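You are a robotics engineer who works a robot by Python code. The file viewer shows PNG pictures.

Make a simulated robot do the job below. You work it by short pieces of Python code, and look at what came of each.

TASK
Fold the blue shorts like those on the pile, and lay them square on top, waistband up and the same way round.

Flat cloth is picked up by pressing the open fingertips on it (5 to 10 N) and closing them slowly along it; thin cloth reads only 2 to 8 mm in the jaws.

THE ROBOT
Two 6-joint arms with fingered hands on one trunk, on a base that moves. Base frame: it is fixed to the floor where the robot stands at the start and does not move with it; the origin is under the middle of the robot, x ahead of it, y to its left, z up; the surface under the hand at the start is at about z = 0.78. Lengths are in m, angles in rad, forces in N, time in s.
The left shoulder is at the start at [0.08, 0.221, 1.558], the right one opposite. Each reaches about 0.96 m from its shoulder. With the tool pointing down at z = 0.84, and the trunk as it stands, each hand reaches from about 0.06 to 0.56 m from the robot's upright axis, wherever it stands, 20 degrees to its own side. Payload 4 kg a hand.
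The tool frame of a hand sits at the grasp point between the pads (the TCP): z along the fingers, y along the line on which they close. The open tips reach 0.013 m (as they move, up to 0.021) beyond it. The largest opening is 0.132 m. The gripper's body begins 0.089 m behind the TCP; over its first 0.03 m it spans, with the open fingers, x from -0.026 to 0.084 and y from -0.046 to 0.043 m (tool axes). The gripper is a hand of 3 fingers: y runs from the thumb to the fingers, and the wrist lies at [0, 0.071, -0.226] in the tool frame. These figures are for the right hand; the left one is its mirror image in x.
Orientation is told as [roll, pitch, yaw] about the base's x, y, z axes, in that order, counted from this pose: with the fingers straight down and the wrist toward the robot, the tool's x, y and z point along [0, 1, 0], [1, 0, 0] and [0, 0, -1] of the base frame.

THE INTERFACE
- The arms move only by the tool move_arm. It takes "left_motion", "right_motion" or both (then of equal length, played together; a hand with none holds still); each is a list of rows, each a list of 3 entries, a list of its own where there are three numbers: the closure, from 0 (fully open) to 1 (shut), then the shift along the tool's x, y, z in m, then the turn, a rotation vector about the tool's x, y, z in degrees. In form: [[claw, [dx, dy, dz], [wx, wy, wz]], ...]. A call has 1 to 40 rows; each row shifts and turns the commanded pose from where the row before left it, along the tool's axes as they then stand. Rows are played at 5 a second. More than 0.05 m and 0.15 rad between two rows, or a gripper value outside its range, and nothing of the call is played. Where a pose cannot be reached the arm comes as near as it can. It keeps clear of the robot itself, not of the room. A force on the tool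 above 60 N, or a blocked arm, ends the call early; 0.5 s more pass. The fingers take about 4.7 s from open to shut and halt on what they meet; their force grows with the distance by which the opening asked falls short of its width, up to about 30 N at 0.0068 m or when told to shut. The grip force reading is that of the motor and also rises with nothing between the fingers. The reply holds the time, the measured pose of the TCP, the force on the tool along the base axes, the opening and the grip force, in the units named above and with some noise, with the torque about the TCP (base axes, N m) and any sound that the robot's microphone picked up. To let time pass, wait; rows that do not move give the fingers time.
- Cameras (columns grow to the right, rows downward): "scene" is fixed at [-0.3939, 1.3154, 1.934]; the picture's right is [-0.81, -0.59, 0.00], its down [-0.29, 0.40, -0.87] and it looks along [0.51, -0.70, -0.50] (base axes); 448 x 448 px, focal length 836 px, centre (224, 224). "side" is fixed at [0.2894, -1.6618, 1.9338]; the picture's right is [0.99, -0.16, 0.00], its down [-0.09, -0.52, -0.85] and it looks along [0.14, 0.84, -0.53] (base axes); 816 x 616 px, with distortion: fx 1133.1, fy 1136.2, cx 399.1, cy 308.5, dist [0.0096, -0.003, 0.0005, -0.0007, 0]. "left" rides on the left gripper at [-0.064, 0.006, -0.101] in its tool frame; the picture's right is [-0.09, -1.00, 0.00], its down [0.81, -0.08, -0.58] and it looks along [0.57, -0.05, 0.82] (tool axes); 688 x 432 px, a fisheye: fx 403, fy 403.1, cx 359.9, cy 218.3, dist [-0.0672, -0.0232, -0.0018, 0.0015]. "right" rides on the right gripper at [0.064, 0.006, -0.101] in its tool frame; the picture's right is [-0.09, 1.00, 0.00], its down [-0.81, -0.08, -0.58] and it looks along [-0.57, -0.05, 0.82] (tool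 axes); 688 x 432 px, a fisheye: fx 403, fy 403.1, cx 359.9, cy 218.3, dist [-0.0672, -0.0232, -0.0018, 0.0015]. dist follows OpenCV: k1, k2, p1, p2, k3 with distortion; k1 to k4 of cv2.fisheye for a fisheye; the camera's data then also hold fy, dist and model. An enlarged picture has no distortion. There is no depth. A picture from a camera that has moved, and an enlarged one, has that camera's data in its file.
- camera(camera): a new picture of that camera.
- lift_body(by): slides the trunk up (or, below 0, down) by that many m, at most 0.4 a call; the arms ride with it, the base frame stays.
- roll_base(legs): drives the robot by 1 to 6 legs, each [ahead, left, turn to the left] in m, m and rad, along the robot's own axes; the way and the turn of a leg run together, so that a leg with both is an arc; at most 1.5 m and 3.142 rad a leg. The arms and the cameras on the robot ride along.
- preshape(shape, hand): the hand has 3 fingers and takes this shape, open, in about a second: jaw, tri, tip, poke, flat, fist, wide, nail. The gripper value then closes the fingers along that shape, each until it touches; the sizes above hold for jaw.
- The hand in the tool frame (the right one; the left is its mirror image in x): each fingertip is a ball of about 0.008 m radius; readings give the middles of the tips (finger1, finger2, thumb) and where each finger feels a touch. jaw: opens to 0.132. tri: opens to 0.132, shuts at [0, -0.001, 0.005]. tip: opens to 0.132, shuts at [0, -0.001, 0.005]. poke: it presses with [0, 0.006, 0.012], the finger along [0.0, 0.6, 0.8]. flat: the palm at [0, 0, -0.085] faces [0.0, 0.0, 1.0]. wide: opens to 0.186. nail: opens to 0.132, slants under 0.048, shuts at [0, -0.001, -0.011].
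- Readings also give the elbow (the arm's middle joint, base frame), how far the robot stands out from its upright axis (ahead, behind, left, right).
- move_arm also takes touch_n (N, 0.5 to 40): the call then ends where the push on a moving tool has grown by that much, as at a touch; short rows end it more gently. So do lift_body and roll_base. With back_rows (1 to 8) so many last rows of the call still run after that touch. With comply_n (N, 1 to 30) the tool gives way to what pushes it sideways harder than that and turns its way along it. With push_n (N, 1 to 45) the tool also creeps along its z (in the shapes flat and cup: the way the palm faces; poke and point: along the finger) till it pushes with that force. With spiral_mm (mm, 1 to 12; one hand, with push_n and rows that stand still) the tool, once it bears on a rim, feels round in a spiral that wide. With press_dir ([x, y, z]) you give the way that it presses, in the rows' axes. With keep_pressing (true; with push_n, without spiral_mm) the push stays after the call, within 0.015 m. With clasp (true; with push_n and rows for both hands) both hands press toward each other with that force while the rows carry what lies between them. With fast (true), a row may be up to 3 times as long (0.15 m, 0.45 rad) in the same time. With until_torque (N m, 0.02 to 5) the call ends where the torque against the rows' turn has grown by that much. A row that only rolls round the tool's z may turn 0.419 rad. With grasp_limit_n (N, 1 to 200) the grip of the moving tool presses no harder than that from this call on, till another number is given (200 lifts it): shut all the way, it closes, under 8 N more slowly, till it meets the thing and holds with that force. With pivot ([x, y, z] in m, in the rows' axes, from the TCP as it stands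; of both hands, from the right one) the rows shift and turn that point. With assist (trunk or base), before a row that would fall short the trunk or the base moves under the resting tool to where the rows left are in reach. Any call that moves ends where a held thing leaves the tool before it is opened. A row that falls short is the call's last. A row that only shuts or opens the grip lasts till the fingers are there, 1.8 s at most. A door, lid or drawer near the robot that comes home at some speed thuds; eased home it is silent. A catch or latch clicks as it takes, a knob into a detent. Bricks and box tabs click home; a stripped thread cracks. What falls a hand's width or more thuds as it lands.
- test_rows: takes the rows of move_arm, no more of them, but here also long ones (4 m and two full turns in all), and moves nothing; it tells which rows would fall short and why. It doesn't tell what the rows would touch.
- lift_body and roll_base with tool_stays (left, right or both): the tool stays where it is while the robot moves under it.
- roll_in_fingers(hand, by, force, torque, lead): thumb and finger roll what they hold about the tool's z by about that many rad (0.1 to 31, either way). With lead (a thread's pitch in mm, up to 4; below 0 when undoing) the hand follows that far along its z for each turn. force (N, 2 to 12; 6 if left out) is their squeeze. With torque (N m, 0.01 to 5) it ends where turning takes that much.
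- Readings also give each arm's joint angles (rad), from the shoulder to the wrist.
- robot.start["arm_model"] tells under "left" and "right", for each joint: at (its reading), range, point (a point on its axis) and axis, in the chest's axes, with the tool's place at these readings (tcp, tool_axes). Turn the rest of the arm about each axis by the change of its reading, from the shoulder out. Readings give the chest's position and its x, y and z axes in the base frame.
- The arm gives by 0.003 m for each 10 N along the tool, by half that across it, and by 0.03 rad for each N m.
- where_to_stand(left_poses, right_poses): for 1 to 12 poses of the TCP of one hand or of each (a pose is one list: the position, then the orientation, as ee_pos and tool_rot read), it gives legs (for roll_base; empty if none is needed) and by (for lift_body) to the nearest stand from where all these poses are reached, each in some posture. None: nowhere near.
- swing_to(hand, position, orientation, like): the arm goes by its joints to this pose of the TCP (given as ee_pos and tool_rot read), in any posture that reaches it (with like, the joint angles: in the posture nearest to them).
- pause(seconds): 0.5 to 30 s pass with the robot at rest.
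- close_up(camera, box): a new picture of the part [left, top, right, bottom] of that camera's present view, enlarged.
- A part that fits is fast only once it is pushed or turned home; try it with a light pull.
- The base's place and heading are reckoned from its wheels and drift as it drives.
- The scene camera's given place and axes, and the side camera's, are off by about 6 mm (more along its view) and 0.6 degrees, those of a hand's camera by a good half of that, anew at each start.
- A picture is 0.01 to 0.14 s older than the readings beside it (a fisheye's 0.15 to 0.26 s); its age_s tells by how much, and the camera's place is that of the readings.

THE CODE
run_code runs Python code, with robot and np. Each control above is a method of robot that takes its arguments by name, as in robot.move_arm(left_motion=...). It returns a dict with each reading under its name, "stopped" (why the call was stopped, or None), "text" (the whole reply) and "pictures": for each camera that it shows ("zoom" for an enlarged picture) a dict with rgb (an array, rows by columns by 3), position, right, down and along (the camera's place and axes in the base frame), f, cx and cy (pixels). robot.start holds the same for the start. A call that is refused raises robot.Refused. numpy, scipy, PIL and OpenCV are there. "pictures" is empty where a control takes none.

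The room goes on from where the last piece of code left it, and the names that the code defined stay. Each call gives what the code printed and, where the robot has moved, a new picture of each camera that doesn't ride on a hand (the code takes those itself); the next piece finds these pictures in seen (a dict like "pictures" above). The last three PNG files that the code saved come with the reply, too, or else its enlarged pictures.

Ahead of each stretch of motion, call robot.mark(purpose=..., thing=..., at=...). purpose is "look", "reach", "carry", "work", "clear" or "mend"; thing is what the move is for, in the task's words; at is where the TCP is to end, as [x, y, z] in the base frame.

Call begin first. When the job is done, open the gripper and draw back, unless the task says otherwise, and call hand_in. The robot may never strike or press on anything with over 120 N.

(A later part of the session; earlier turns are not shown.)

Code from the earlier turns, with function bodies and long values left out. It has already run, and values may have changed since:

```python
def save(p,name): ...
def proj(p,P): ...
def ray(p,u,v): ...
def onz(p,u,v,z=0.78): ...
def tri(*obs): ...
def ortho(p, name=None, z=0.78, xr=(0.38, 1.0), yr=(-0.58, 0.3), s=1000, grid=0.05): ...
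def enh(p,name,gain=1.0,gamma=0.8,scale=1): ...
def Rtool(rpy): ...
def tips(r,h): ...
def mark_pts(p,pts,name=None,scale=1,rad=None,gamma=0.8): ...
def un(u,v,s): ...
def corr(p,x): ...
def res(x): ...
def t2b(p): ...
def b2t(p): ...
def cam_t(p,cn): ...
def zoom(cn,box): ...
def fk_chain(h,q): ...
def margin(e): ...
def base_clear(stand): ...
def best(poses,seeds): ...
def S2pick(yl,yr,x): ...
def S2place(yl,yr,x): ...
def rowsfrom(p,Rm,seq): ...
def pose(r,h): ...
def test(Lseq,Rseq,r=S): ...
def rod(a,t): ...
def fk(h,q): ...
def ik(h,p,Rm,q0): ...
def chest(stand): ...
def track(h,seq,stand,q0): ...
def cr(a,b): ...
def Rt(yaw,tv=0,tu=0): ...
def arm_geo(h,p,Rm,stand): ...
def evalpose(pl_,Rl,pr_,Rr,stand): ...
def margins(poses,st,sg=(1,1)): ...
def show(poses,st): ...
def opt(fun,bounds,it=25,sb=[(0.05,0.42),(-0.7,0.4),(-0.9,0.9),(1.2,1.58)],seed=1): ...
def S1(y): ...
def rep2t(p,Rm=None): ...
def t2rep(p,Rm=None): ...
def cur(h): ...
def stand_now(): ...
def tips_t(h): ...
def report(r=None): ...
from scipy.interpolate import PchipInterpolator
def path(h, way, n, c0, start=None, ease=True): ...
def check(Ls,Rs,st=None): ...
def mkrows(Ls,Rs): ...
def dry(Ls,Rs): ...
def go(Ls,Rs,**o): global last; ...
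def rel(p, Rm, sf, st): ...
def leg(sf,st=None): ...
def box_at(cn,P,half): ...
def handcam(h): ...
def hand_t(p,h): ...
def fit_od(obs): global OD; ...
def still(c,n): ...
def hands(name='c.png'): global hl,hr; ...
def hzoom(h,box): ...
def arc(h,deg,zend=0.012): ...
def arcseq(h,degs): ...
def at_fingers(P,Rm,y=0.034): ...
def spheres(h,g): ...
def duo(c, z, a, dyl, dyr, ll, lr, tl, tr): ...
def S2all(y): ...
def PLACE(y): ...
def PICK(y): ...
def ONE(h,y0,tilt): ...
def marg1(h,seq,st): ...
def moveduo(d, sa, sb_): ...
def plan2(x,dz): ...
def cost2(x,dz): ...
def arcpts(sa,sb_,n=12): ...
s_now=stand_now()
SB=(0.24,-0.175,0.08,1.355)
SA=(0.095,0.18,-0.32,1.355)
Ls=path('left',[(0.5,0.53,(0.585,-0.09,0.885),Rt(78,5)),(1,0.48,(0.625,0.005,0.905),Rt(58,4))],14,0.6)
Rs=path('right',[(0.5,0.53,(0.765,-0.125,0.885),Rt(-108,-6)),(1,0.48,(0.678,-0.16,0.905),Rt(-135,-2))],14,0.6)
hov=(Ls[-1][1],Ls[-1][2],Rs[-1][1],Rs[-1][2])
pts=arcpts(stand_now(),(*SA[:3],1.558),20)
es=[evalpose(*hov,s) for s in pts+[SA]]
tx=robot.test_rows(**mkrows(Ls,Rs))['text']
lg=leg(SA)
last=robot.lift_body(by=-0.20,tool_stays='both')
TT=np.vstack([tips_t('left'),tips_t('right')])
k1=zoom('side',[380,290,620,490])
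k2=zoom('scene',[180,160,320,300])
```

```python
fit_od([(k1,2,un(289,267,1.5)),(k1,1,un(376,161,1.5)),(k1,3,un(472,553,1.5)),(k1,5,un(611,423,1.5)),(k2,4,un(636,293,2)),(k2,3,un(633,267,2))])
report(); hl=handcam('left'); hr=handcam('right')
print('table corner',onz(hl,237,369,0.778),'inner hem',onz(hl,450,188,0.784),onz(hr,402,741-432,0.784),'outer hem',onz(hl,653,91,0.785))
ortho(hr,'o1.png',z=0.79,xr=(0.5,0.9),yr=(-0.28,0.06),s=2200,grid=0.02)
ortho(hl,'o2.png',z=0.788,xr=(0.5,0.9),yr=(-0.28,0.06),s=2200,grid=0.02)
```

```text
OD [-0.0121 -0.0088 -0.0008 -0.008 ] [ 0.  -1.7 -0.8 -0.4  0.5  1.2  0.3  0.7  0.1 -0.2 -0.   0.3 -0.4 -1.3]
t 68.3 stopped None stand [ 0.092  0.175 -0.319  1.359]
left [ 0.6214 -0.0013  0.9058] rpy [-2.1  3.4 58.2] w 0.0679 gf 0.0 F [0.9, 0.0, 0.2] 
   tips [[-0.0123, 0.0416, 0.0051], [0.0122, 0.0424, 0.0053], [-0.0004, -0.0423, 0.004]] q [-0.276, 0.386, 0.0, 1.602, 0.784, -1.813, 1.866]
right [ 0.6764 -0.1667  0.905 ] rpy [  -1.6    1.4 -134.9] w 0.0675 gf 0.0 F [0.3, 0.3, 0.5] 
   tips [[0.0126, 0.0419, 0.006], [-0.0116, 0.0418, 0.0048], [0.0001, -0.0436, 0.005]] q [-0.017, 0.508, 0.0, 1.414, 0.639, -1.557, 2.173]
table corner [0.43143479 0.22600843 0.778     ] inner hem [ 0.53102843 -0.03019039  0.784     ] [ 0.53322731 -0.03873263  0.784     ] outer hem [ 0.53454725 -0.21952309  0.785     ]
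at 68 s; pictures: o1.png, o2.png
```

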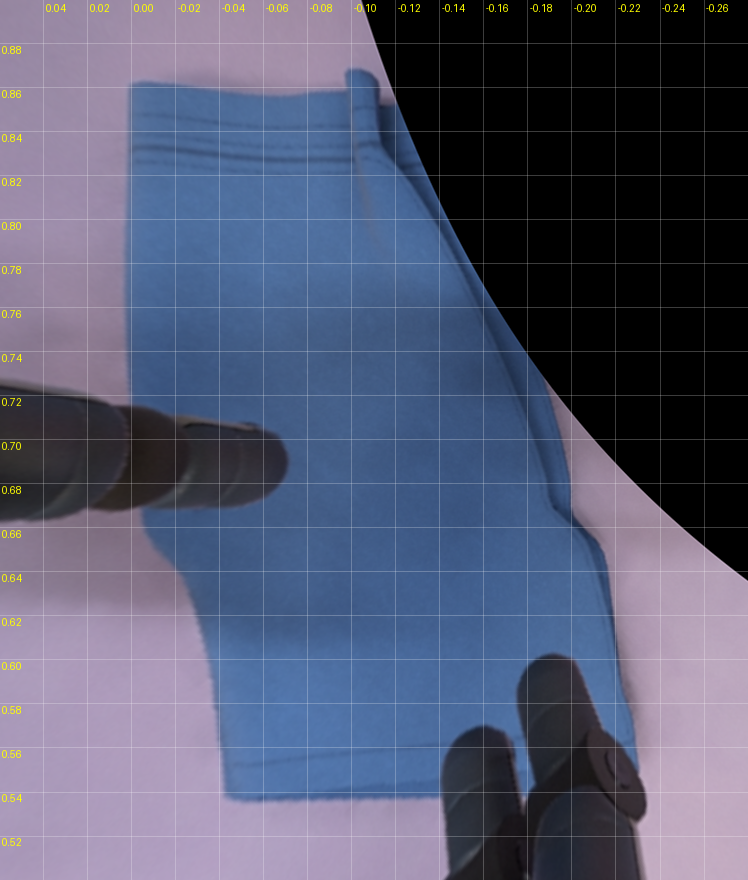

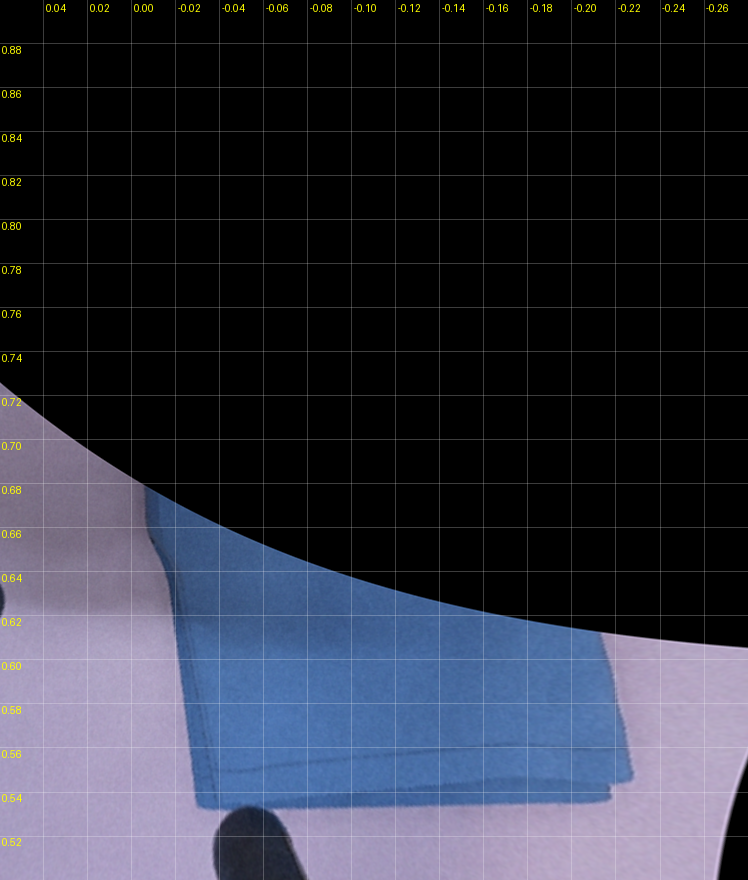

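```python
gL,QgL,gR,QgR=duo((0.662,-0.1045),0.801,2.5,9,7,6,-2,-1.5,1.0); print(gL,gR)
_,QL1,_,QR1=duo((0.662,-0.1045),0.8,2.5,14,9,6,-2,-1.5,1.0)
Ls=path('left',[(0.72,0.48,gL+[-0.002,0.003,0.030],QL1),(0.85,0.48,gL+[0,0,0.015],QgL),(1,0.48,gL,QgL)],15,0.48)
Rs=path('right',[(0.72,0.48,gR+[0,-0.002,0.030],QR1),(0.85,0.48,gR+[0,0,0.015],QgR),(1,0.48,gR,QgR)],15,0.48)
check(Ls,Rs); print([round(float(evalpose(a[1],a[2],b_[1],b_[2],stand_now())['cl']),3) for a,b_ in zip(Ls,Rs)])
tx=robot.test_rows(**mkrows(Ls,Rs))['text']; print(tx[:300]); assert tx.startswith('every row')
robot.mark(purpose='reach',thing='blue shorts: both ends of the crotch line',at=[float(x) for x in t2rep(gL-[0,0,0.004])])
go(Ls,Rs)
last=robot.move_arm(left_motion=still(0.48,9),right_motion=still(0.48,9),push_n=8); report()
print(np.round(tips_t('left'),4),np.round(tips_t('right'),4))
hands(); enh(zoom('side',[360,280,620,500]),'a.png',1.2,0.8,1.3)
```

```text
[ 0.65905569 -0.03706425  0.801     ] [ 0.66494431 -0.17193575  0.801     ]
check: Dl 0.689@14 Dr 0.615@14 j6l 1.933@9 j6r 1.532@0 cl 0.017@11 wall 0.195@11 tab 0.170@14 j7 [1.81 2.68]
[0.08, 0.076, 0.071, 0.065, 0.059, 0.053, 0.048, 0.041, 0.033, 0.026, 0.021, 0.017, 0.017, 0.017, 0.017]
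every row is in reach
left fingertips at the last pose, as now bent (base frame): [[0.699, -0.146, 0.798], [0.698, -0.123, 0.796], [0.614, -0.138, 0.797]]
right fingertips at the last pose, as now bent (base frame): [[0.601, -0.281, 0.795], [0.6, -0.257, 0.797], [0.686, -0.268, 0.797]]
t 71.7 stopped None stand [ 0.092  0.175 -0.319  1.359]
left [ 0.6592 -0.0377  0.8007] rpy [-6.2 -0.3 11.5] w 0.0679 gf 0.1 F [0.3, 0.4, 1.4] 
   tips [[-0.0123, 0.0416, 0.0051], [0.0122, 0.0424, 0.0053], [-0.0004, -0.0423, 0.004]] q [-0.319, 0.663, 0.0, 0.848, 0.593, -1.892, 0.881]
right [ 0.6645 -0.1714  0.8007] rpy [  -2.1   -0.7 -170.4] w 0.0675 gf 0.1 F [-0.9, 0.1, 1.0] 
   tips [[0.0126, 0.0419, 0.006], [-0.0116, 0.0418, 0.0048], [0.0001, -0.0436, 0.005]] q [-0.065, 0.365, 0.0, 1.339, 0.326, -1.091, 2.672]
t 73.7 stopped None stand [ 0.092  0.175 -0.319  1.359]
left [ 0.6595 -0.0385  0.7976] rpy [-6.2 -0.8 11.5] w 0.0683 gf 0.2 F [0.2, 0.9, 7.6] 
   tips [[-0.0123, 0.0416, 0.0051], [0.0122, 0.0424, 0.0053], [-0.0004, -0.0423, 0.004]] q [-0.321, 0.668, 0.0, 0.826, 0.585, -1.873, 0.873]
right [ 0.6649 -0.1714  0.7959] rpy [  -2.    -0.6 -170.4] w 0.0675 gf 0.1 F [-0.9, -0.1, 7.7] 
   tips [[0.0125, 0.0429, 0.0049], [-0.0116, 0.0418, 0.0048], [0.0001, -0.0436, 0.005]] q [-0.065, 0.368, 0.0, 1.316, 0.33, -1.072, 2.663]
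[[ 0.7029 -0.0427  0.7945]
 [ 0.6988 -0.0186  0.7916]
 [ 0.6183 -0.0477  0.7931]] [[ 0.6246 -0.1907  0.7911]
 [ 0.6217 -0.1668  0.792 ]
 [ 0.7079 -0.164   0.7904]]
at 74 s; pictures: scene, side, c.png, a.png
```

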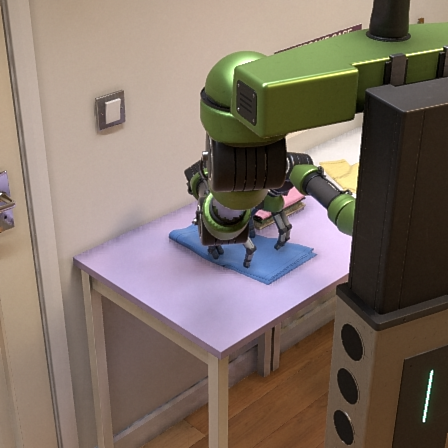

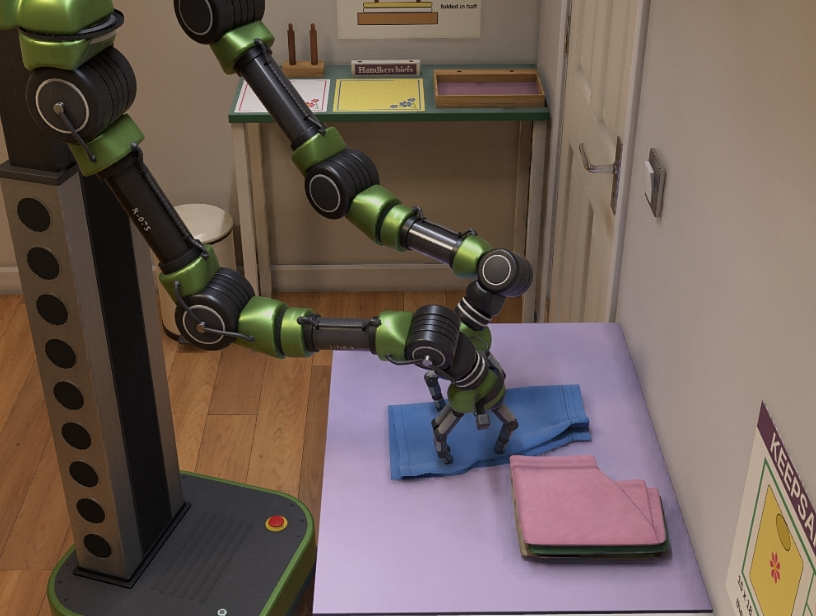

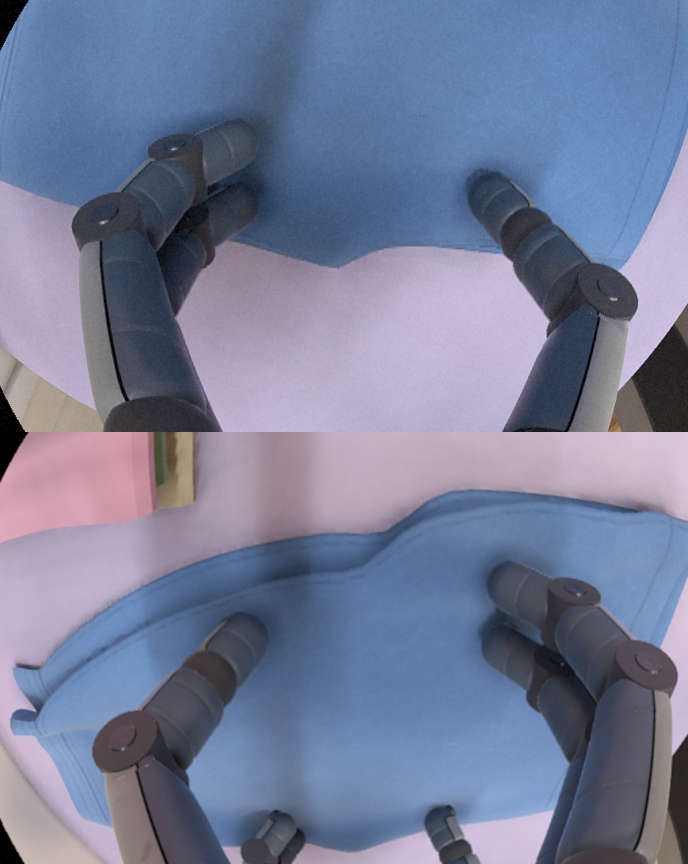

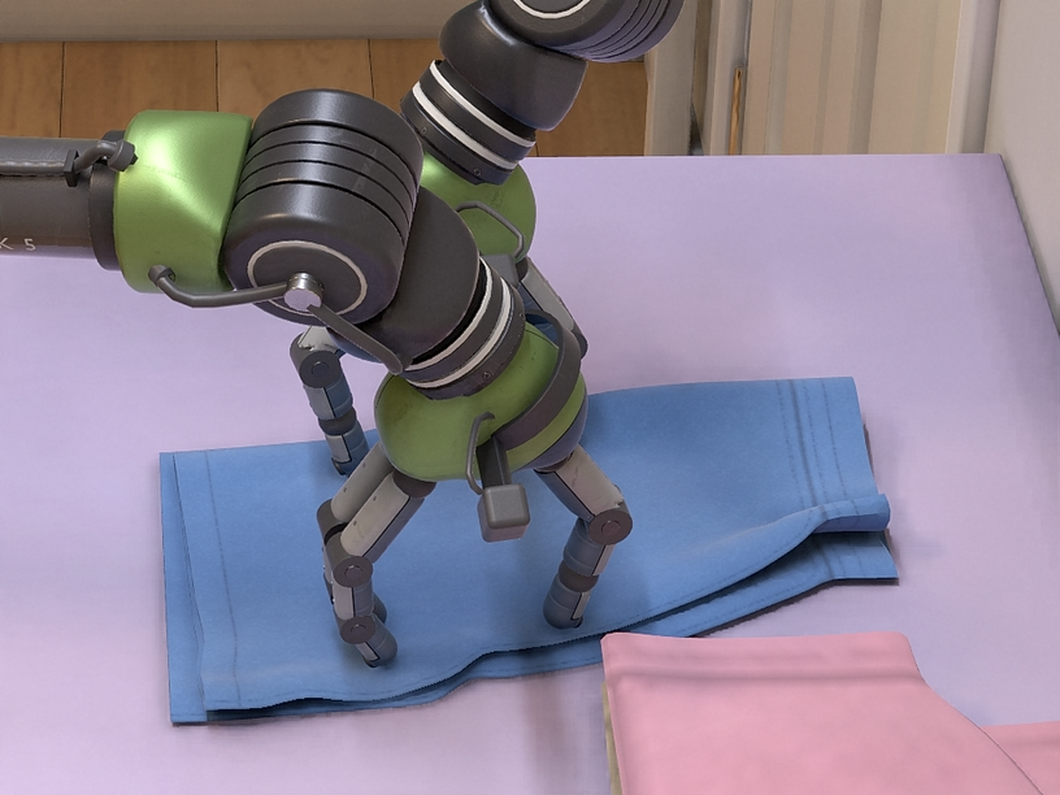

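```python
print(last['text'])
robot.mark(purpose='work',thing='blue shorts: pinch up the cross fold at the crotch line',at=[float(x) for x in t2rep(cur('left')[0])])
wl=cur('left')[1].T@np.array([0,-1.0,0])*0.5   # lean the wrist toward -u
cs_=np.linspace(0.48,0.76,12)[1:]
Lr=[[float(c),[0,0,0],[float(x) for x in (wl if i<3 else wl*0)]] for i,c in enumerate(cs_)]
Rr=[[float(c),[0,0,0],[0,0,0]] for c in cs_]
last=robot.move_arm(left_motion=Lr,right_motion=Rr,push_n=8); report()
print(np.round(tips_t('left'),4),np.round(tips_t('right'),4),last['left_wrist_torque'],last['right_wrist_torque'])
hands(); enh(zoom('side',[380,360,600,500]),'a.png',1.2,0.8,1.3)
```

```text
t: 73.7
left_ee_pos: [0.6577, -0.1366, 0.7984]
left_tool_rot: [-0.108, -0.014, 0.049]
left_ft_force: [0.2, 0.9, 7.6]
left_mean force: [0.09, 1.33, 5.34]
left_wrist_torque: [0.03, -0.19, -0.01]
left_width: 0.0683
left_grip_force: 0.2
left_shape: jaw
left_fingertips: [[-0.0123, 0.0416, 0.0051], [0.0122, 0.0424, 0.0053], [-0.0004, -0.0423, 0.004]]
left_joint angles: [-0.321, 0.668, 0.0, 0.826, 0.585, -1.873, 0.873]
left_elbow: [0.486, 0.133, 1.088]
right_ee_pos: [0.6429, -0.2688, 0.7967]
right_tool_rot: [-0.035, -0.011, -3.126]
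right_ft_force: [-0.9, -0.1, 7.7]
right_mean force: [-0.67, -0.33, 4.39]
right_wrist_torque: [-0.02, 0.05, 0.04]
right_width: 0.0675
right_grip_force: 0.1
right_shape: jaw
right_fingertips: [[0.0125, 0.0429, 0.0049], [-0.0116, 0.0418, 0.0048], [0.0001, -0.0436, 0.005]]
right_joint angles: [-0.065, 0.368, 0.0, 1.316, 0.33, -1.072, 2.663]
right_elbow: [0.257, -0.14, 1.023]
left joints allow a turn about the tool's z of: [3.84, -2.094]
right joints allow a turn about the tool's z of: [0.175, -1.92]
trunk travel left (down, up): [-0.611, 0.229]
robot x, y, heading: [0.129, 0.161, -0.471]
stands out: [0.72, 0.29, 0.31, 0.3]
chest position: [0.1318, 0.1588, 1.359]
chest axes: [[0.8904, -0.4552, -0.0017], [0.4552, 0.8904, 0.0003], [0.0013, -0.001, 1.0]]
t 80.2 stopped None stand [ 0.092  0.175 -0.319  1.359]
left [ 0.6592 -0.0382  0.7955] rpy [-6.7 -2.2 11.5] w 0.0192 gf 3.2 F [1.4, -0.1, 4.4] 
   tips [[-0.0121, 0.0137, 0.0042], [0.0121, 0.0141, 0.0028], [-0.0002, -0.0119, 0.001]] q [-0.326, 0.644, 0.0, 0.871, 0.572, -1.868, 0.874]
right [ 0.6647 -0.1712  0.7935] rpy [  -2.    -0.6 -170.4] w 0.0199 gf 4.3 F [-0.5, -0.5, 5.1] 
   tips [[0.0113, 0.0116, 0.0023], [-0.0122, 0.0121, 0.0028], [-0.0003, -0.0111, -0.0003]] q [-0.066, 0.367, 0.0, 1.314, 0.33, -1.066, 2.663]
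[[ 0.6752 -0.0477  0.7933]
 [ 0.6708 -0.0239  0.7919]
 [ 0.6476 -0.0409  0.7941]] [[ 0.6551 -0.1842  0.791 ]
 [ 0.6507 -0.1611  0.7913]
 [ 0.6756 -0.1691  0.7937]] [-0.06, 0.12, -0.03] [0.05, -0.12, 0.03]
at 81 s; pictures: scene, side, c.png, a.png
```

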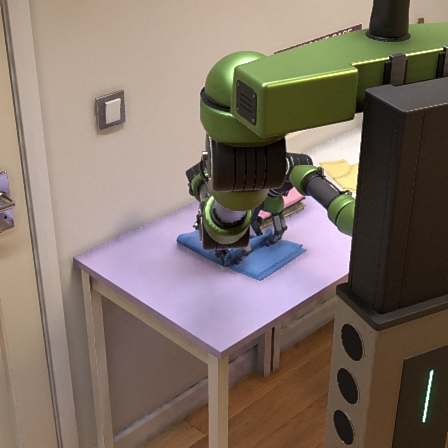

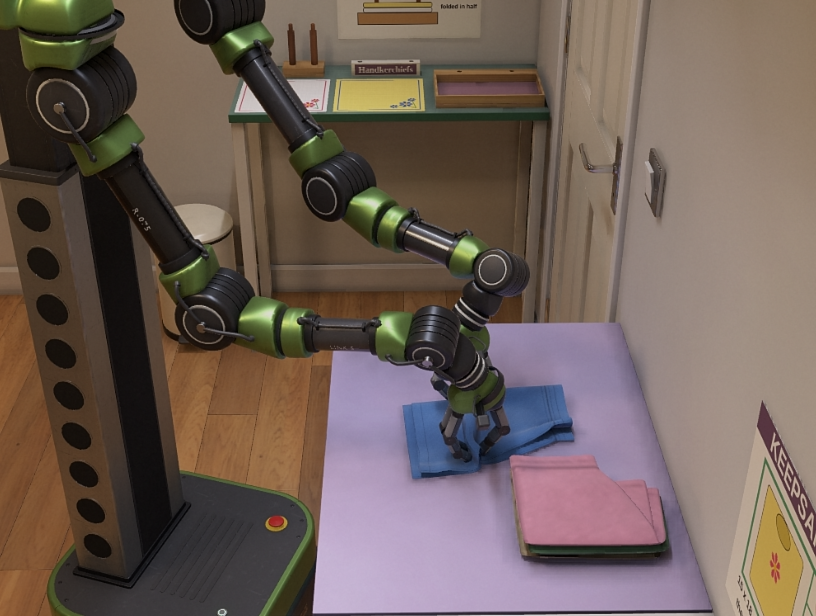

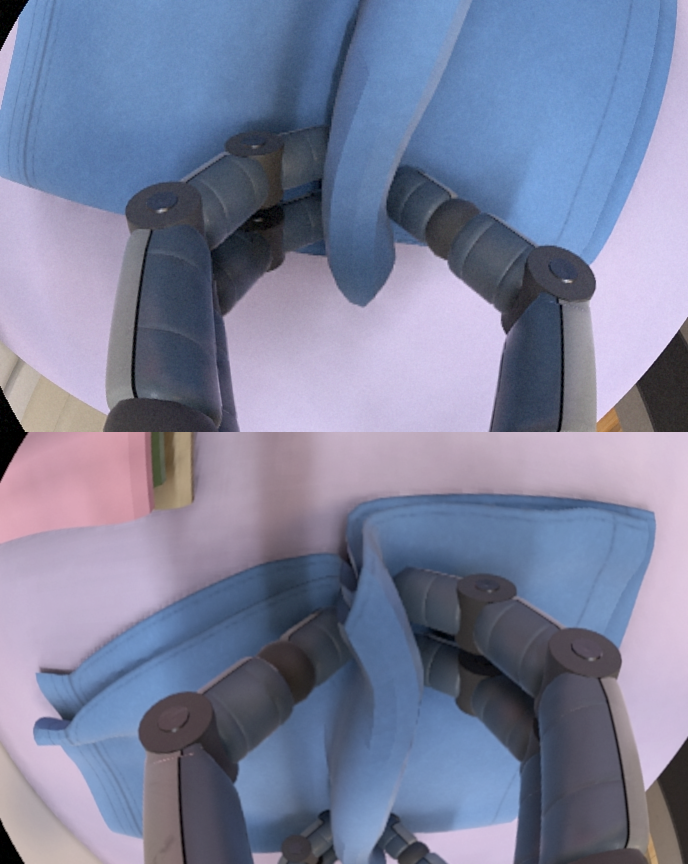

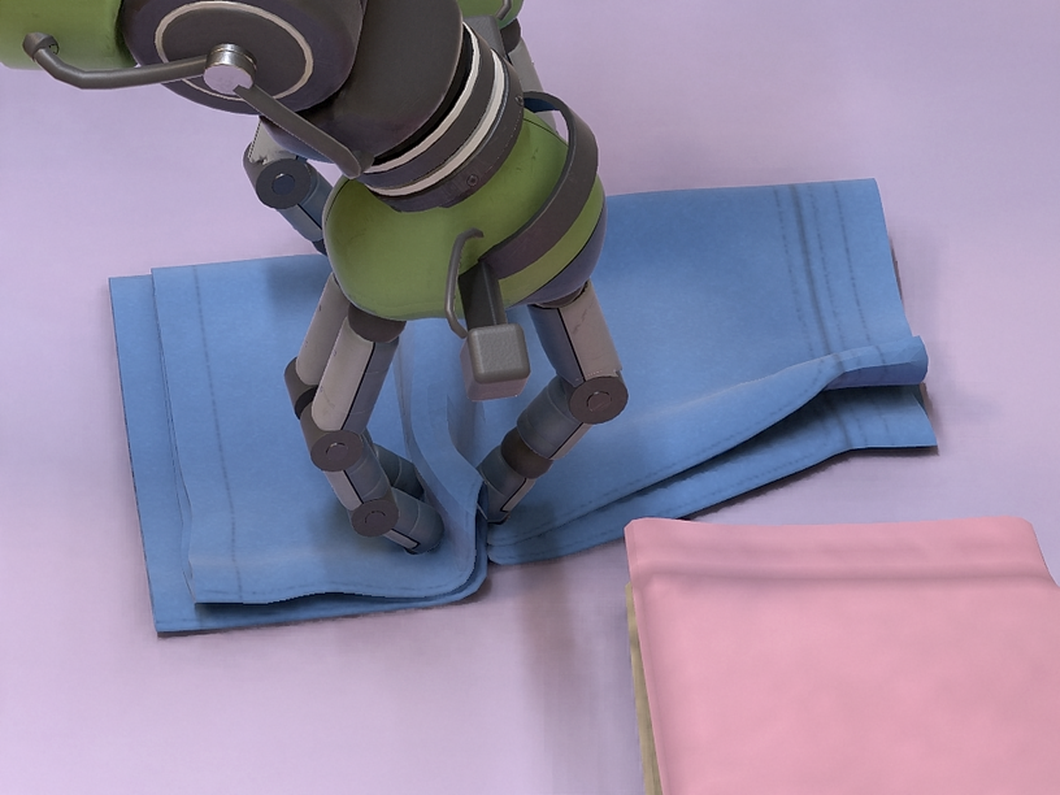

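```python
cs_=[0.8,0.85,0.9,0.95,1,1,1]
Lr=[[c,[0,0,0],[0,0,0]] for c in cs_]
last=robot.move_arm(left_motion=Lr,right_motion=Lr,push_n=4); report()
hands()
SB=(0.24,-0.175,0.08,1.359)
# lift path as functions of s
def lift_par(s):
    f=lambda xs,ys: float(PchipInterpolator(xs,ys)(s))
    z=f([0,0.35,0.7,1],[0.795,0.885,0.975,1.02]); a=f([0,0.12,0.35,0.7,1],[2.5,6,28,56,67])
    cu=f([0,1],[0.662,0.635]); cv=f([0,0.35,1],[-0.1045,-0.075,0.0])
    return duo((cu,cv),z,a,9,7,f([0,1],[6.3,11]),f([0,1],[-2,4]),f([0,0.4,1],[-3,-5,-3]),f([0,0.4,1],[1,-7,-14]))
show([lift_par(s) for s in np.linspace(0,1,9)],stand_now())
t2=moveduo(lift_par(1),stand_now(),SB); print(t2[0],t2[2]); show([t2],SB)
```

```text
t 83.5 stopped None stand [ 0.092  0.175 -0.319  1.359]
left [ 0.6596 -0.0383  0.7957] rpy [-6.6 -2.1 11.5] w 0.0147 gf 30.2 F [1.5, 0.2, 4.4] 
   tips [[-0.0122, 0.0108, 0.0047], [0.012, 0.0101, 0.0035], [0.0002, -0.0104, 0.0011]] q [-0.326, 0.646, 0.0, 0.869, 0.574, -1.868, 0.874]
right [ 0.6646 -0.171   0.7946] rpy [  -2.    -0.7 -170.4] w 0.0147 gf 29.9 F [-1.4, 0.3, 4.0] 
   tips [[0.0121, 0.0093, 0.0036], [-0.0115, 0.01, 0.0032], [0.0004, -0.0094, 0.0002]] q [-0.066, 0.367, 0.0, 1.316, 0.33, -1.072, 2.665]
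Dl 0.687 Dr 0.618 j6l 1.85 j6r 1.07 j7l -0.86 j7r 2.66 j5l -0.57 j5r 0.33 j1l -0.33 j1r 0.06 j2l 0.66 j2r 0.38 cl 0.016 wall 0.200 tab 0.168
Dl 0.653 Dr 0.594 j6l 1.94 j6r 1.13 j7l -0.99 j7r 2.62 j5l -0.61 j5r 0.36 j1l -0.32 j1r 0.07 j2l 0.57 j2r 0.35 cl 0.017 wall 0.215 tab 0.174
Dl 0.608 Dr 0.584 j6l 1.94 j6r 1.23 j7l -1.25 j7r 2.45 j5l -0.67 j5r 0.48 j1l -0.32 j1r 0.07 j2l 0.46 j2r 0.37 cl 0.018 wall 0.244 tab 0.184
Dl 0.564 Dr 0.581 j6l 1.89 j6r 1.36 j7l -1.53 j7r 2.28 j5l -0.68 j5r 0.60 j1l -0.34 j1r 0.08 j2l 0.39 j2r 0.42 cl 0.020 wall 0.241 tab 0.187
Dl 0.524 Dr 0.579 j6l 1.86 j6r 1.48 j7l -1.76 j7r 2.17 j5l -0.67 j5r 0.70 j1l -0.36 j1r 0.09 j2l 0.35 j2r 0.47 cl 0.022 wall 0.225 tab 0.180
Dl 0.490 Dr 0.578 j6l 1.84 j6r 1.59 j7l -1.97 j7r 2.09 j5l -0.62 j5r 0.78 j1l -0.38 j1r 0.11 j2l 0.33 j2r 0.52 cl 0.024 wall 0.213 tab 0.177
Dl 0.464 Dr 0.575 j6l 1.85 j6r 1.67 j7l -2.10 j7r 2.05 j5l -0.58 j5r 0.84 j1l -0.39 j1r 0.13 j2l 0.32 j2r 0.56 cl 0.027 wall 0.209 tab 0.175
Dl 0.441 Dr 0.572 j6l 1.86 j6r 1.71 j7l -2.20 j7r 2.04 j5l -0.55 j5r 0.89 j1l -0.39 j1r 0.15 j2l 0.31 j2r 0.58 cl 0.029 wall 0.207 tab 0.174
Dl 0.420 Dr 0.566 j6l 1.88 j6r 1.74 j7l -2.26 j7r 2.04 j5l -0.55 j5r 0.92 j1l -0.38 j1r 0.18 j2l 0.30 j2r 0.59 cl 0.031 wall 0.208 tab 0.172
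base 0.044
[ 0.74123992 -0.12564946  1.02      ] [ 0.87623941 -0.12601869  1.02      ]
Dl 0.420 Dr 0.566 j6l 1.88 j6r 1.74 j7l -2.26 j7r 2.04 j5l -0.55 j5r 0.92 j1l -0.38 j1r 0.18 j2l 0.30 j2r 0.59 cl 0.031 wall 0.013 tab 0.172
base 0.034
at 84 s; pictures: scene, side, c.png
```

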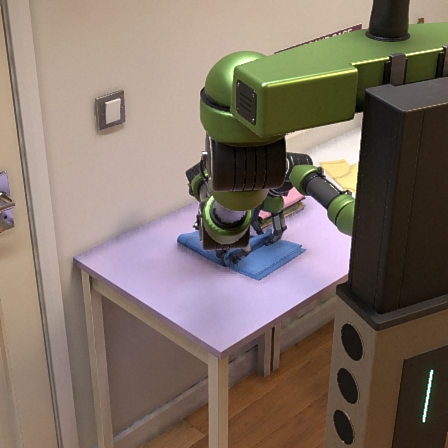

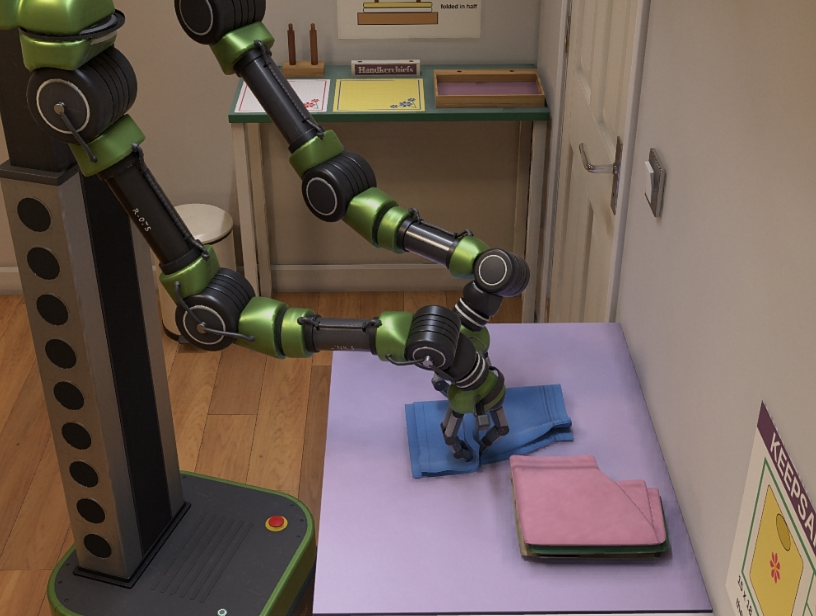

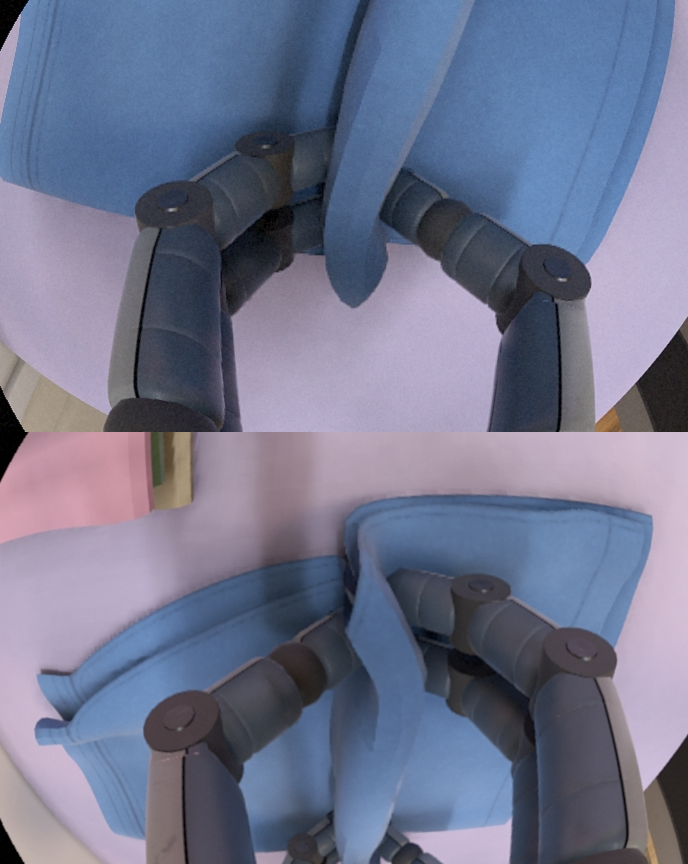

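```python
def lift_par(s):
    f=lambda xs,ys: float(PchipInterpolator(xs,ys)(s))
    z=f([0,0.35,0.7,1],[0.7955,0.89,0.98,1.015]); a=f([0,0.12,0.35,0.7,1],[2.3,4,20,52,67])
    cu=f([0,0.35,1],[0.662,0.66,0.615]); cv=f([0,0.35,1],[-0.1047,-0.09,0.0])
    d=duo((cu,cv),z,a,9,7,f([0,1],[6.3,13]),f([0,1],[-2,7]),f([0,0.35,1],[-3,-12,-6]),f([0,0.35,1],[1,-11,-15]))
    m=(d[0]+d[2])/2; k=0.1330/0.135
    return (m+(d[0]-m)*k,d[1],m+(d[2]-m)*k,d[3])
t=np.arange(1,27)/26; ss=0.5*t+0.5*(1-np.cos(np.pi*t))/2
D_=[lift_par(s) for s in ss]; Ls=[(1,d[0],d[1]) for d in D_]; Rs=[(1,d[2],d[3]) for d in D_]
check(Ls,Rs); t2=moveduo(D_[-1],stand_now(),SB); print(t2[0],t2[2]); show([t2],SB)
tx=robot.test_rows(**mkrows(Ls,Rs))['text']; print(tx[:300]); assert tx.startswith('every row')
es=[evalpose(*d,stand_now()) for d in D_]; assert min(e['cl'] for e in es)>0.012
robot.mark(purpose='carry',thing='blue shorts, held by the cross fold, to the pile',at=[float(x) for x in t2rep((0.752,-0.385,0.845))])
go(Ls,Rs); hands(); ka=zoom('side',[340,200,640,440]); enh(ka,'a.png',1.2,0.8,1.3)
kb=zoom('scene',[120,150,320,330]); enh(kb,'b.png',1,0.8,2)
```

```text
check: Dl 0.682@0 Dr 0.612@0 j6l 1.937@6 j6r 1.724@25 cl 0.014@3 wall 0.203@0 tab 0.166@25 j7 [2.25 2.67]
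[ 0.72380851 -0.13341644  1.015     ] [ 0.85680801 -0.13378019  1.015     ]
Dl 0.404 Dr 0.536 j6l 1.87 j6r 1.72 j7l -2.25 j7r 2.03 j5l -0.46 j5r 0.91 j1l -0.45 j1r 0.17 j2l 0.25 j2r 0.50 cl 0.026 wall 0.039 tab 0.166
base 0.034
every row is in reach
left fingertips at the last pose, as now bent (base frame): [[0.579, -0.052, 1.015], [0.557, -0.043, 1.01], [0.559, -0.066, 1.013]]
right fingertips at the last pose, as now bent (base frame): [[0.683, -0.141, 1.011], [0.662, -0.13, 1.008], [0.68, -0.119, 1.017]]
t 89.2 stopped None stand [ 0.092  0.175 -0.319  1.359]
left [0.5539 0.0262 1.0142] rpy [-13.4  -3.8  75.6] w 0.0143 gf 29.8 F [3.5, -0.9, -1.3] 
   tips [[-0.0122, 0.0108, 0.0047], [0.012, 0.0101, 0.0035], [0.0005, -0.0088, 0.0005]] q [-0.445, 0.253, 0.0, 2.178, 0.466, -1.88, 2.262]
right [ 0.6758 -0.0268  1.0146] rpy [   8.8   14.1 -105.8] w 0.014 gf 30.3 F [-2.2, 2.4, 1.5] 
   tips [[0.0121, 0.0093, 0.0036], [-0.0115, 0.0095, 0.0029], [-0.0007, -0.0086, 0.0008]] q [-0.175, 0.497, 0.0, 1.695, 0.92, -1.728, 2.042]
at 90 s; pictures: scene, side, c.png, a.png, b.png
```

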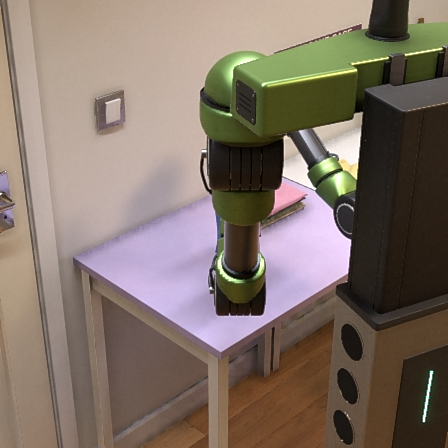

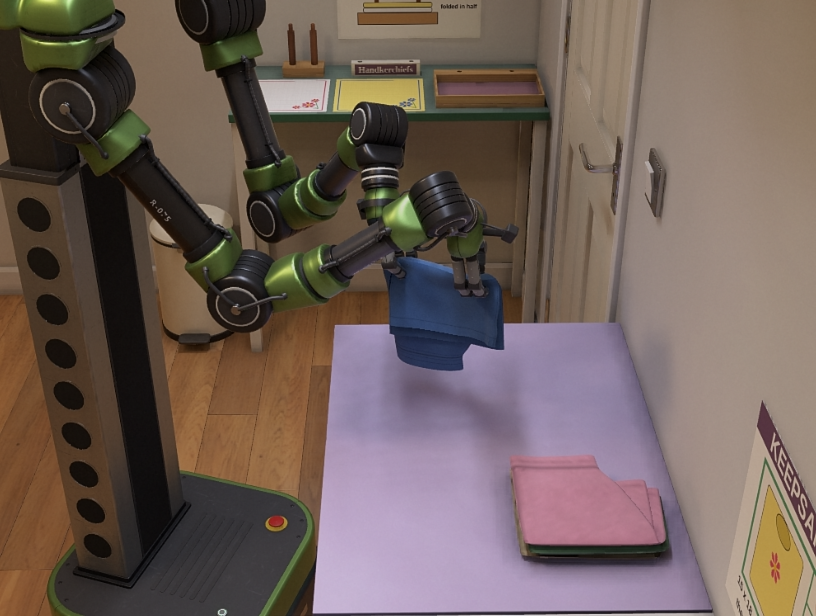

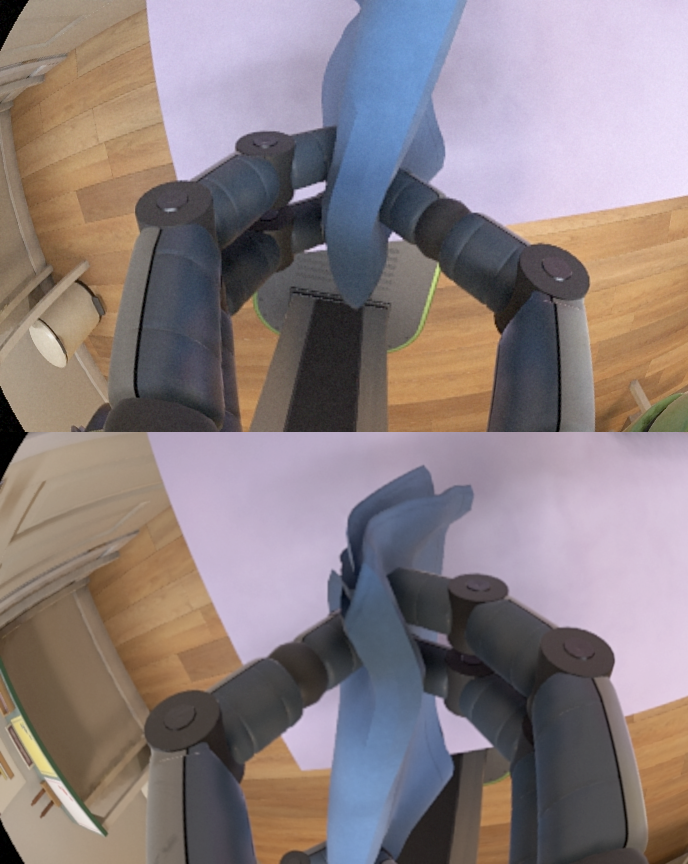

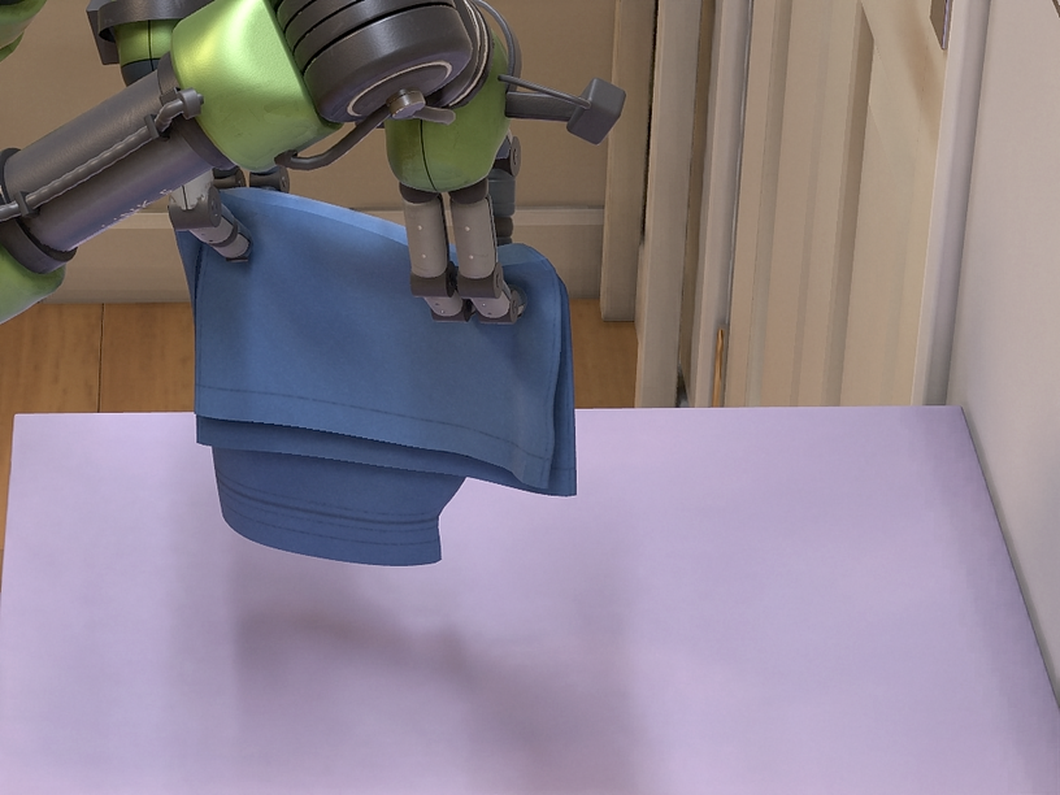

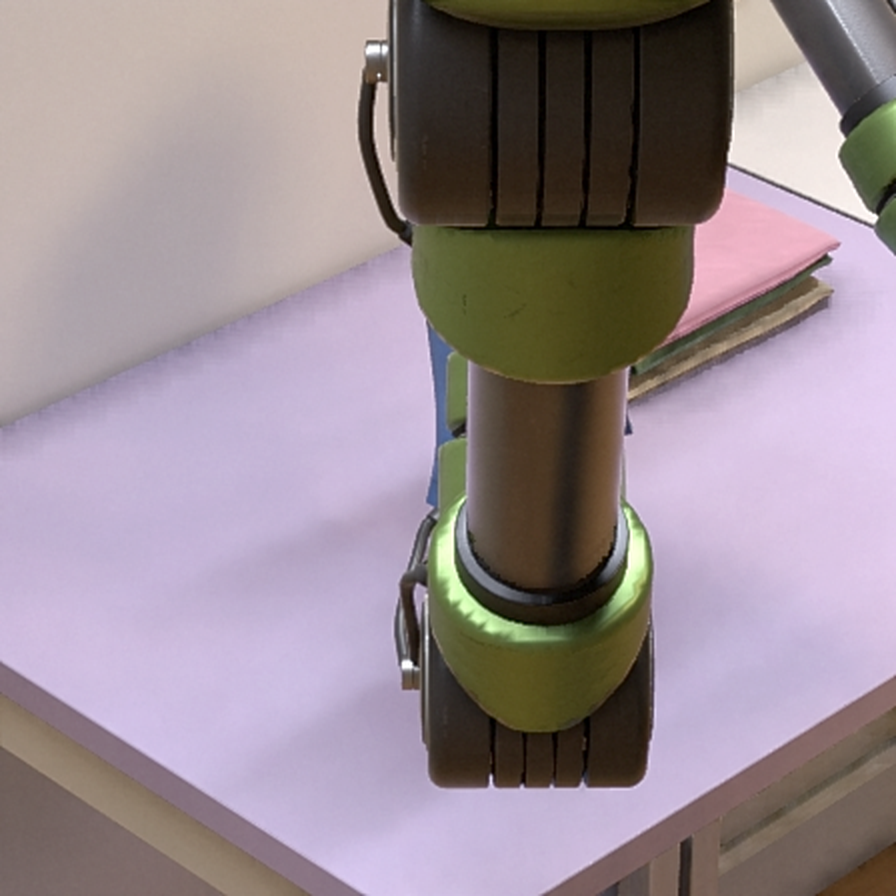

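```python
HS=0.0662
def PLACE(y):
    ll2,lr2,tl,tr=y
    return [duo((0.819,-0.20),0.985,90,9,7,ll2,lr2,-8,-20),duo((0.819,-0.27),0.93,90,9,7,ll2,lr2,tl*0.6,tr*0.65),duo((0.819,-0.33),0.885,90,9,7,ll2,lr2,tl*0.85,tr*0.85),duo((0.819,-0.388),0.845,90,9,7,ll2,lr2,tl,tr),duo((0.819,-0.43),0.86,90,9,7,ll2,lr2,tl*0.8,tr*0.9)]
for tlb in(-25,-33):
    m,x=opt(PLACE,[(12,20),(10,15),(-45,tlb),(-58,-42)],60,sb=[(0.15,0.42),(-0.3,-0.1),(-0.3,0.4),(1.358,1.359)]); print(m,x); show(PLACE(x[4:]),x[:4])
```

```text
0.02 [  0.22  -0.19   0.14   1.36  16.21  14.93 -25.03 -50.01]
Dl 0.482 Dr 0.544 j6l 1.67 j6r 1.62 j7l -2.19 j7r 1.80 j5l -0.34 j5r 1.00 j1l -0.59 j1r -0.03 j2l 0.35 j2r 0.43 cl 0.021 wall 0.029 tab 0.182
Dl 0.548 Dr 0.581 j6l 1.51 j6r 1.62 j7l -2.24 j7r 1.54 j5l -0.16 j5r 1.27 j1l -0.77 j1r -0.24 j2l 0.41 j2r 0.36 cl 0.026 wall 0.029 tab 0.183
Dl 0.615 Dr 0.635 j6l 1.37 j6r 1.71 j7l -2.31 j7r 1.30 j5l -0.03 j5r 1.44 j1l -0.89 j1r -0.40 j2l 0.52 j2r 0.39 cl 0.030 wall 0.029 tab 0.164
Dl 0.679 Dr 0.693 j6l 1.17 j6r 1.82 j7l -2.40 j7r 1.04 j5l 0.05 j5r 1.50 j1l -0.98 j1r -0.52 j2l 0.69 j2r 0.53 cl 0.025 wall 0.029 tab 0.125
Dl 0.688 Dr 0.683 j6l 1.10 j6r 1.87 j7l -2.43 j7r 1.10 j5l 0.01 j5r 1.42 j1l -1.00 j1r -0.58 j2l 0.76 j2r 0.54 cl 0.021 wall 0.029 tab 0.154
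base 0.032
0.014 [  0.24  -0.19   0.13   1.36  13.15  14.92 -33.01 -56.98]
Dl 0.472 Dr 0.527 j6l 1.72 j6r 1.63 j7l -2.24 j7r 1.82 j5l -0.36 j5r 0.99 j1l -0.59 j1r -0.01 j2l 0.34 j2r 0.38 cl 0.014 wall 0.029 tab 0.179
Dl 0.549 Dr 0.574 j6l 1.60 j6r 1.62 j7l -2.29 j7r 1.53 j5l -0.10 j5r 1.35 j1l -0.80 j1r -0.25 j2l 0.42 j2r 0.31 cl 0.019 wall 0.029 tab 0.174
Dl 0.625 Dr 0.635 j6l 1.47 j6r 1.73 j7l -2.37 j7r 1.29 j5l 0.04 j5r 1.54 j1l -0.93 j1r -0.41 j2l 0.56 j2r 0.35 cl 0.023 wall 0.029 tab 0.152
Dl 0.696 Dr 0.699 j6l 1.24 j6r 1.88 j7l -2.47 j7r 1.01 j5l 0.13 j5r 1.59 j1l -1.01 j1r -0.54 j2l 0.78 j2r 0.52 cl 0.012 wall 0.029 tab 0.101
Dl 0.699 Dr 0.687 j6l 1.17 j6r 1.91 j7l -2.49 j7r 1.09 j5l 0.07 j5r 1.51 j1l -1.03 j1r -0.60 j2l 0.83 j2r 0.52 cl 0.015 wall 0.029 tab 0.133
base 0.027
at 90 s; pictures: none, as the robot has not moved
```

```python
SB=(0.22,-0.185,0.13,1.359); s1=stand_now(); now=(*cur('left'),*cur('right'))
bestm=None
for mu in(0.09,0.11,0.13):
    for mv in(-0.04,-0.08,-0.12):
        for mt in(-0.15,-0.05,0.05):
            mid=(mu,mv,mt,1.359); pts=arcpts(s1,mid)+arcpts(mid,SB)
            bc=min(base_clear(s) for s in pts); hv=[moveduo(now,s1,s) for s in pts]
            wl=min(evalpose(*h_,s)['wall'] for h_,s in zip(hv,pts)); cpath=np.array([(h_[0]+h_[2])/2 for h_ in hv]); ln=np.linalg.norm(np.diff(cpath,axis=0),axis=1).sum()
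            if bc>0.03 and wl>0.03 and (bestm is None or ln<bestm[0]): bestm=(ln,mid,bc,wl,cpath[::4])
print(bestm); t2=moveduo(now,s1,SB); print(t2[0],t2[2])
mid=bestm[1]; lgs=[leg(mid,s1),leg(SB,mid)]; print(lgs)
last=robot.roll_base(legs=lgs); report()
TT=np.vstack([tips_t('left'),tips_t('right')]); print(np.round(TT,4))
k1=zoom('side',[470,230,710,480]); k2=zoom('scene',[160,90,320,250])
mark_pts(k1,TT,'a.png',1.5,0.008); mark_pts(k2,TT,'b.png',2,0.008)
print(np.round((proj(k1,TT)+.5)*1.5-.5),np.round((proj(k2,TT)+.5)*2-.5))
hands()
```

```text
(np.float64(0.19239783643223968), (0.09, -0.04, 0.05, 1.359), np.float64(0.03494488125312874), np.float64(0.06052652042419482), array([[ 6.14861328e-01, -3.41174171e-04,  1.01442714e+00],
       [ 6.23806997e-01, -6.97030317e-03,  1.01442714e+00],
       [ 6.33558492e-01, -1.23441931e-02,  1.01442714e+00],
       [ 6.41296109e-01, -1.54919415e-02,  1.01442714e+00],
       [ 6.86276025e-01, -5.33927137e-02,  1.01442714e+00],
       [ 7.32339322e-01, -8.99691276e-02,  1.01442714e+00]]))
[ 0.70113518 -0.1190831   1.01422714] [ 0.83401352 -0.11394423  1.01462714]
[[0.027252353021326003, -0.21499411617725603, 0.36869071282142857], [0.11647252251253185, -0.15613899141601995, 0.08]]
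t 94.1 stopped None stand [ 0.221 -0.188  0.116  1.359]
left [ 0.7024 -0.129   1.0143] rpy [-13.6  -3.9 100.7] w 0.0136 gf 30.1 F [3.3, 0.5, -1.9] 
   tips [[-0.0122, 0.0108, 0.0047], [0.012, 0.0101, 0.0035], [0.0005, -0.0088, 0.0005]] q [-0.445, 0.253, 0.0, 2.178, 0.463, -1.88, 2.258]
right [ 0.835  -0.1255  1.0144] rpy [  8.8  14.1 -80.8] w 0.014 gf 30.7 F [-3.1, 1.0, 1.3] 
   tips [[0.0121, 0.0093, 0.0036], [-0.0115, 0.0095, 0.0029], [-0.0007, -0.0086, 0.0008]] q [-0.175, 0.497, 0.0, 1.695, 0.918, -1.726, 2.044]
[[ 0.7131 -0.1159  1.0134]
 [ 0.6898 -0.1207  1.0088]
 [ 0.7037 -0.1376  1.0131]
 [ 0.8487 -0.132   1.0105]
 [ 0.8255 -0.1353  1.0076]
 [ 0.833  -0.1172  1.0157]]
[[301. 313.]
 [246. 329.]
 [283. 341.]
 [631. 335.]
 [576. 346.]
 [589. 306.]] [[446. 422.]
 [491. 444.]
 [495. 414.]
 [263. 326.]
 [302. 344.]
 [263. 335.]]
at 96 s; pictures: scene, side, a.png, b.png, c.png
```

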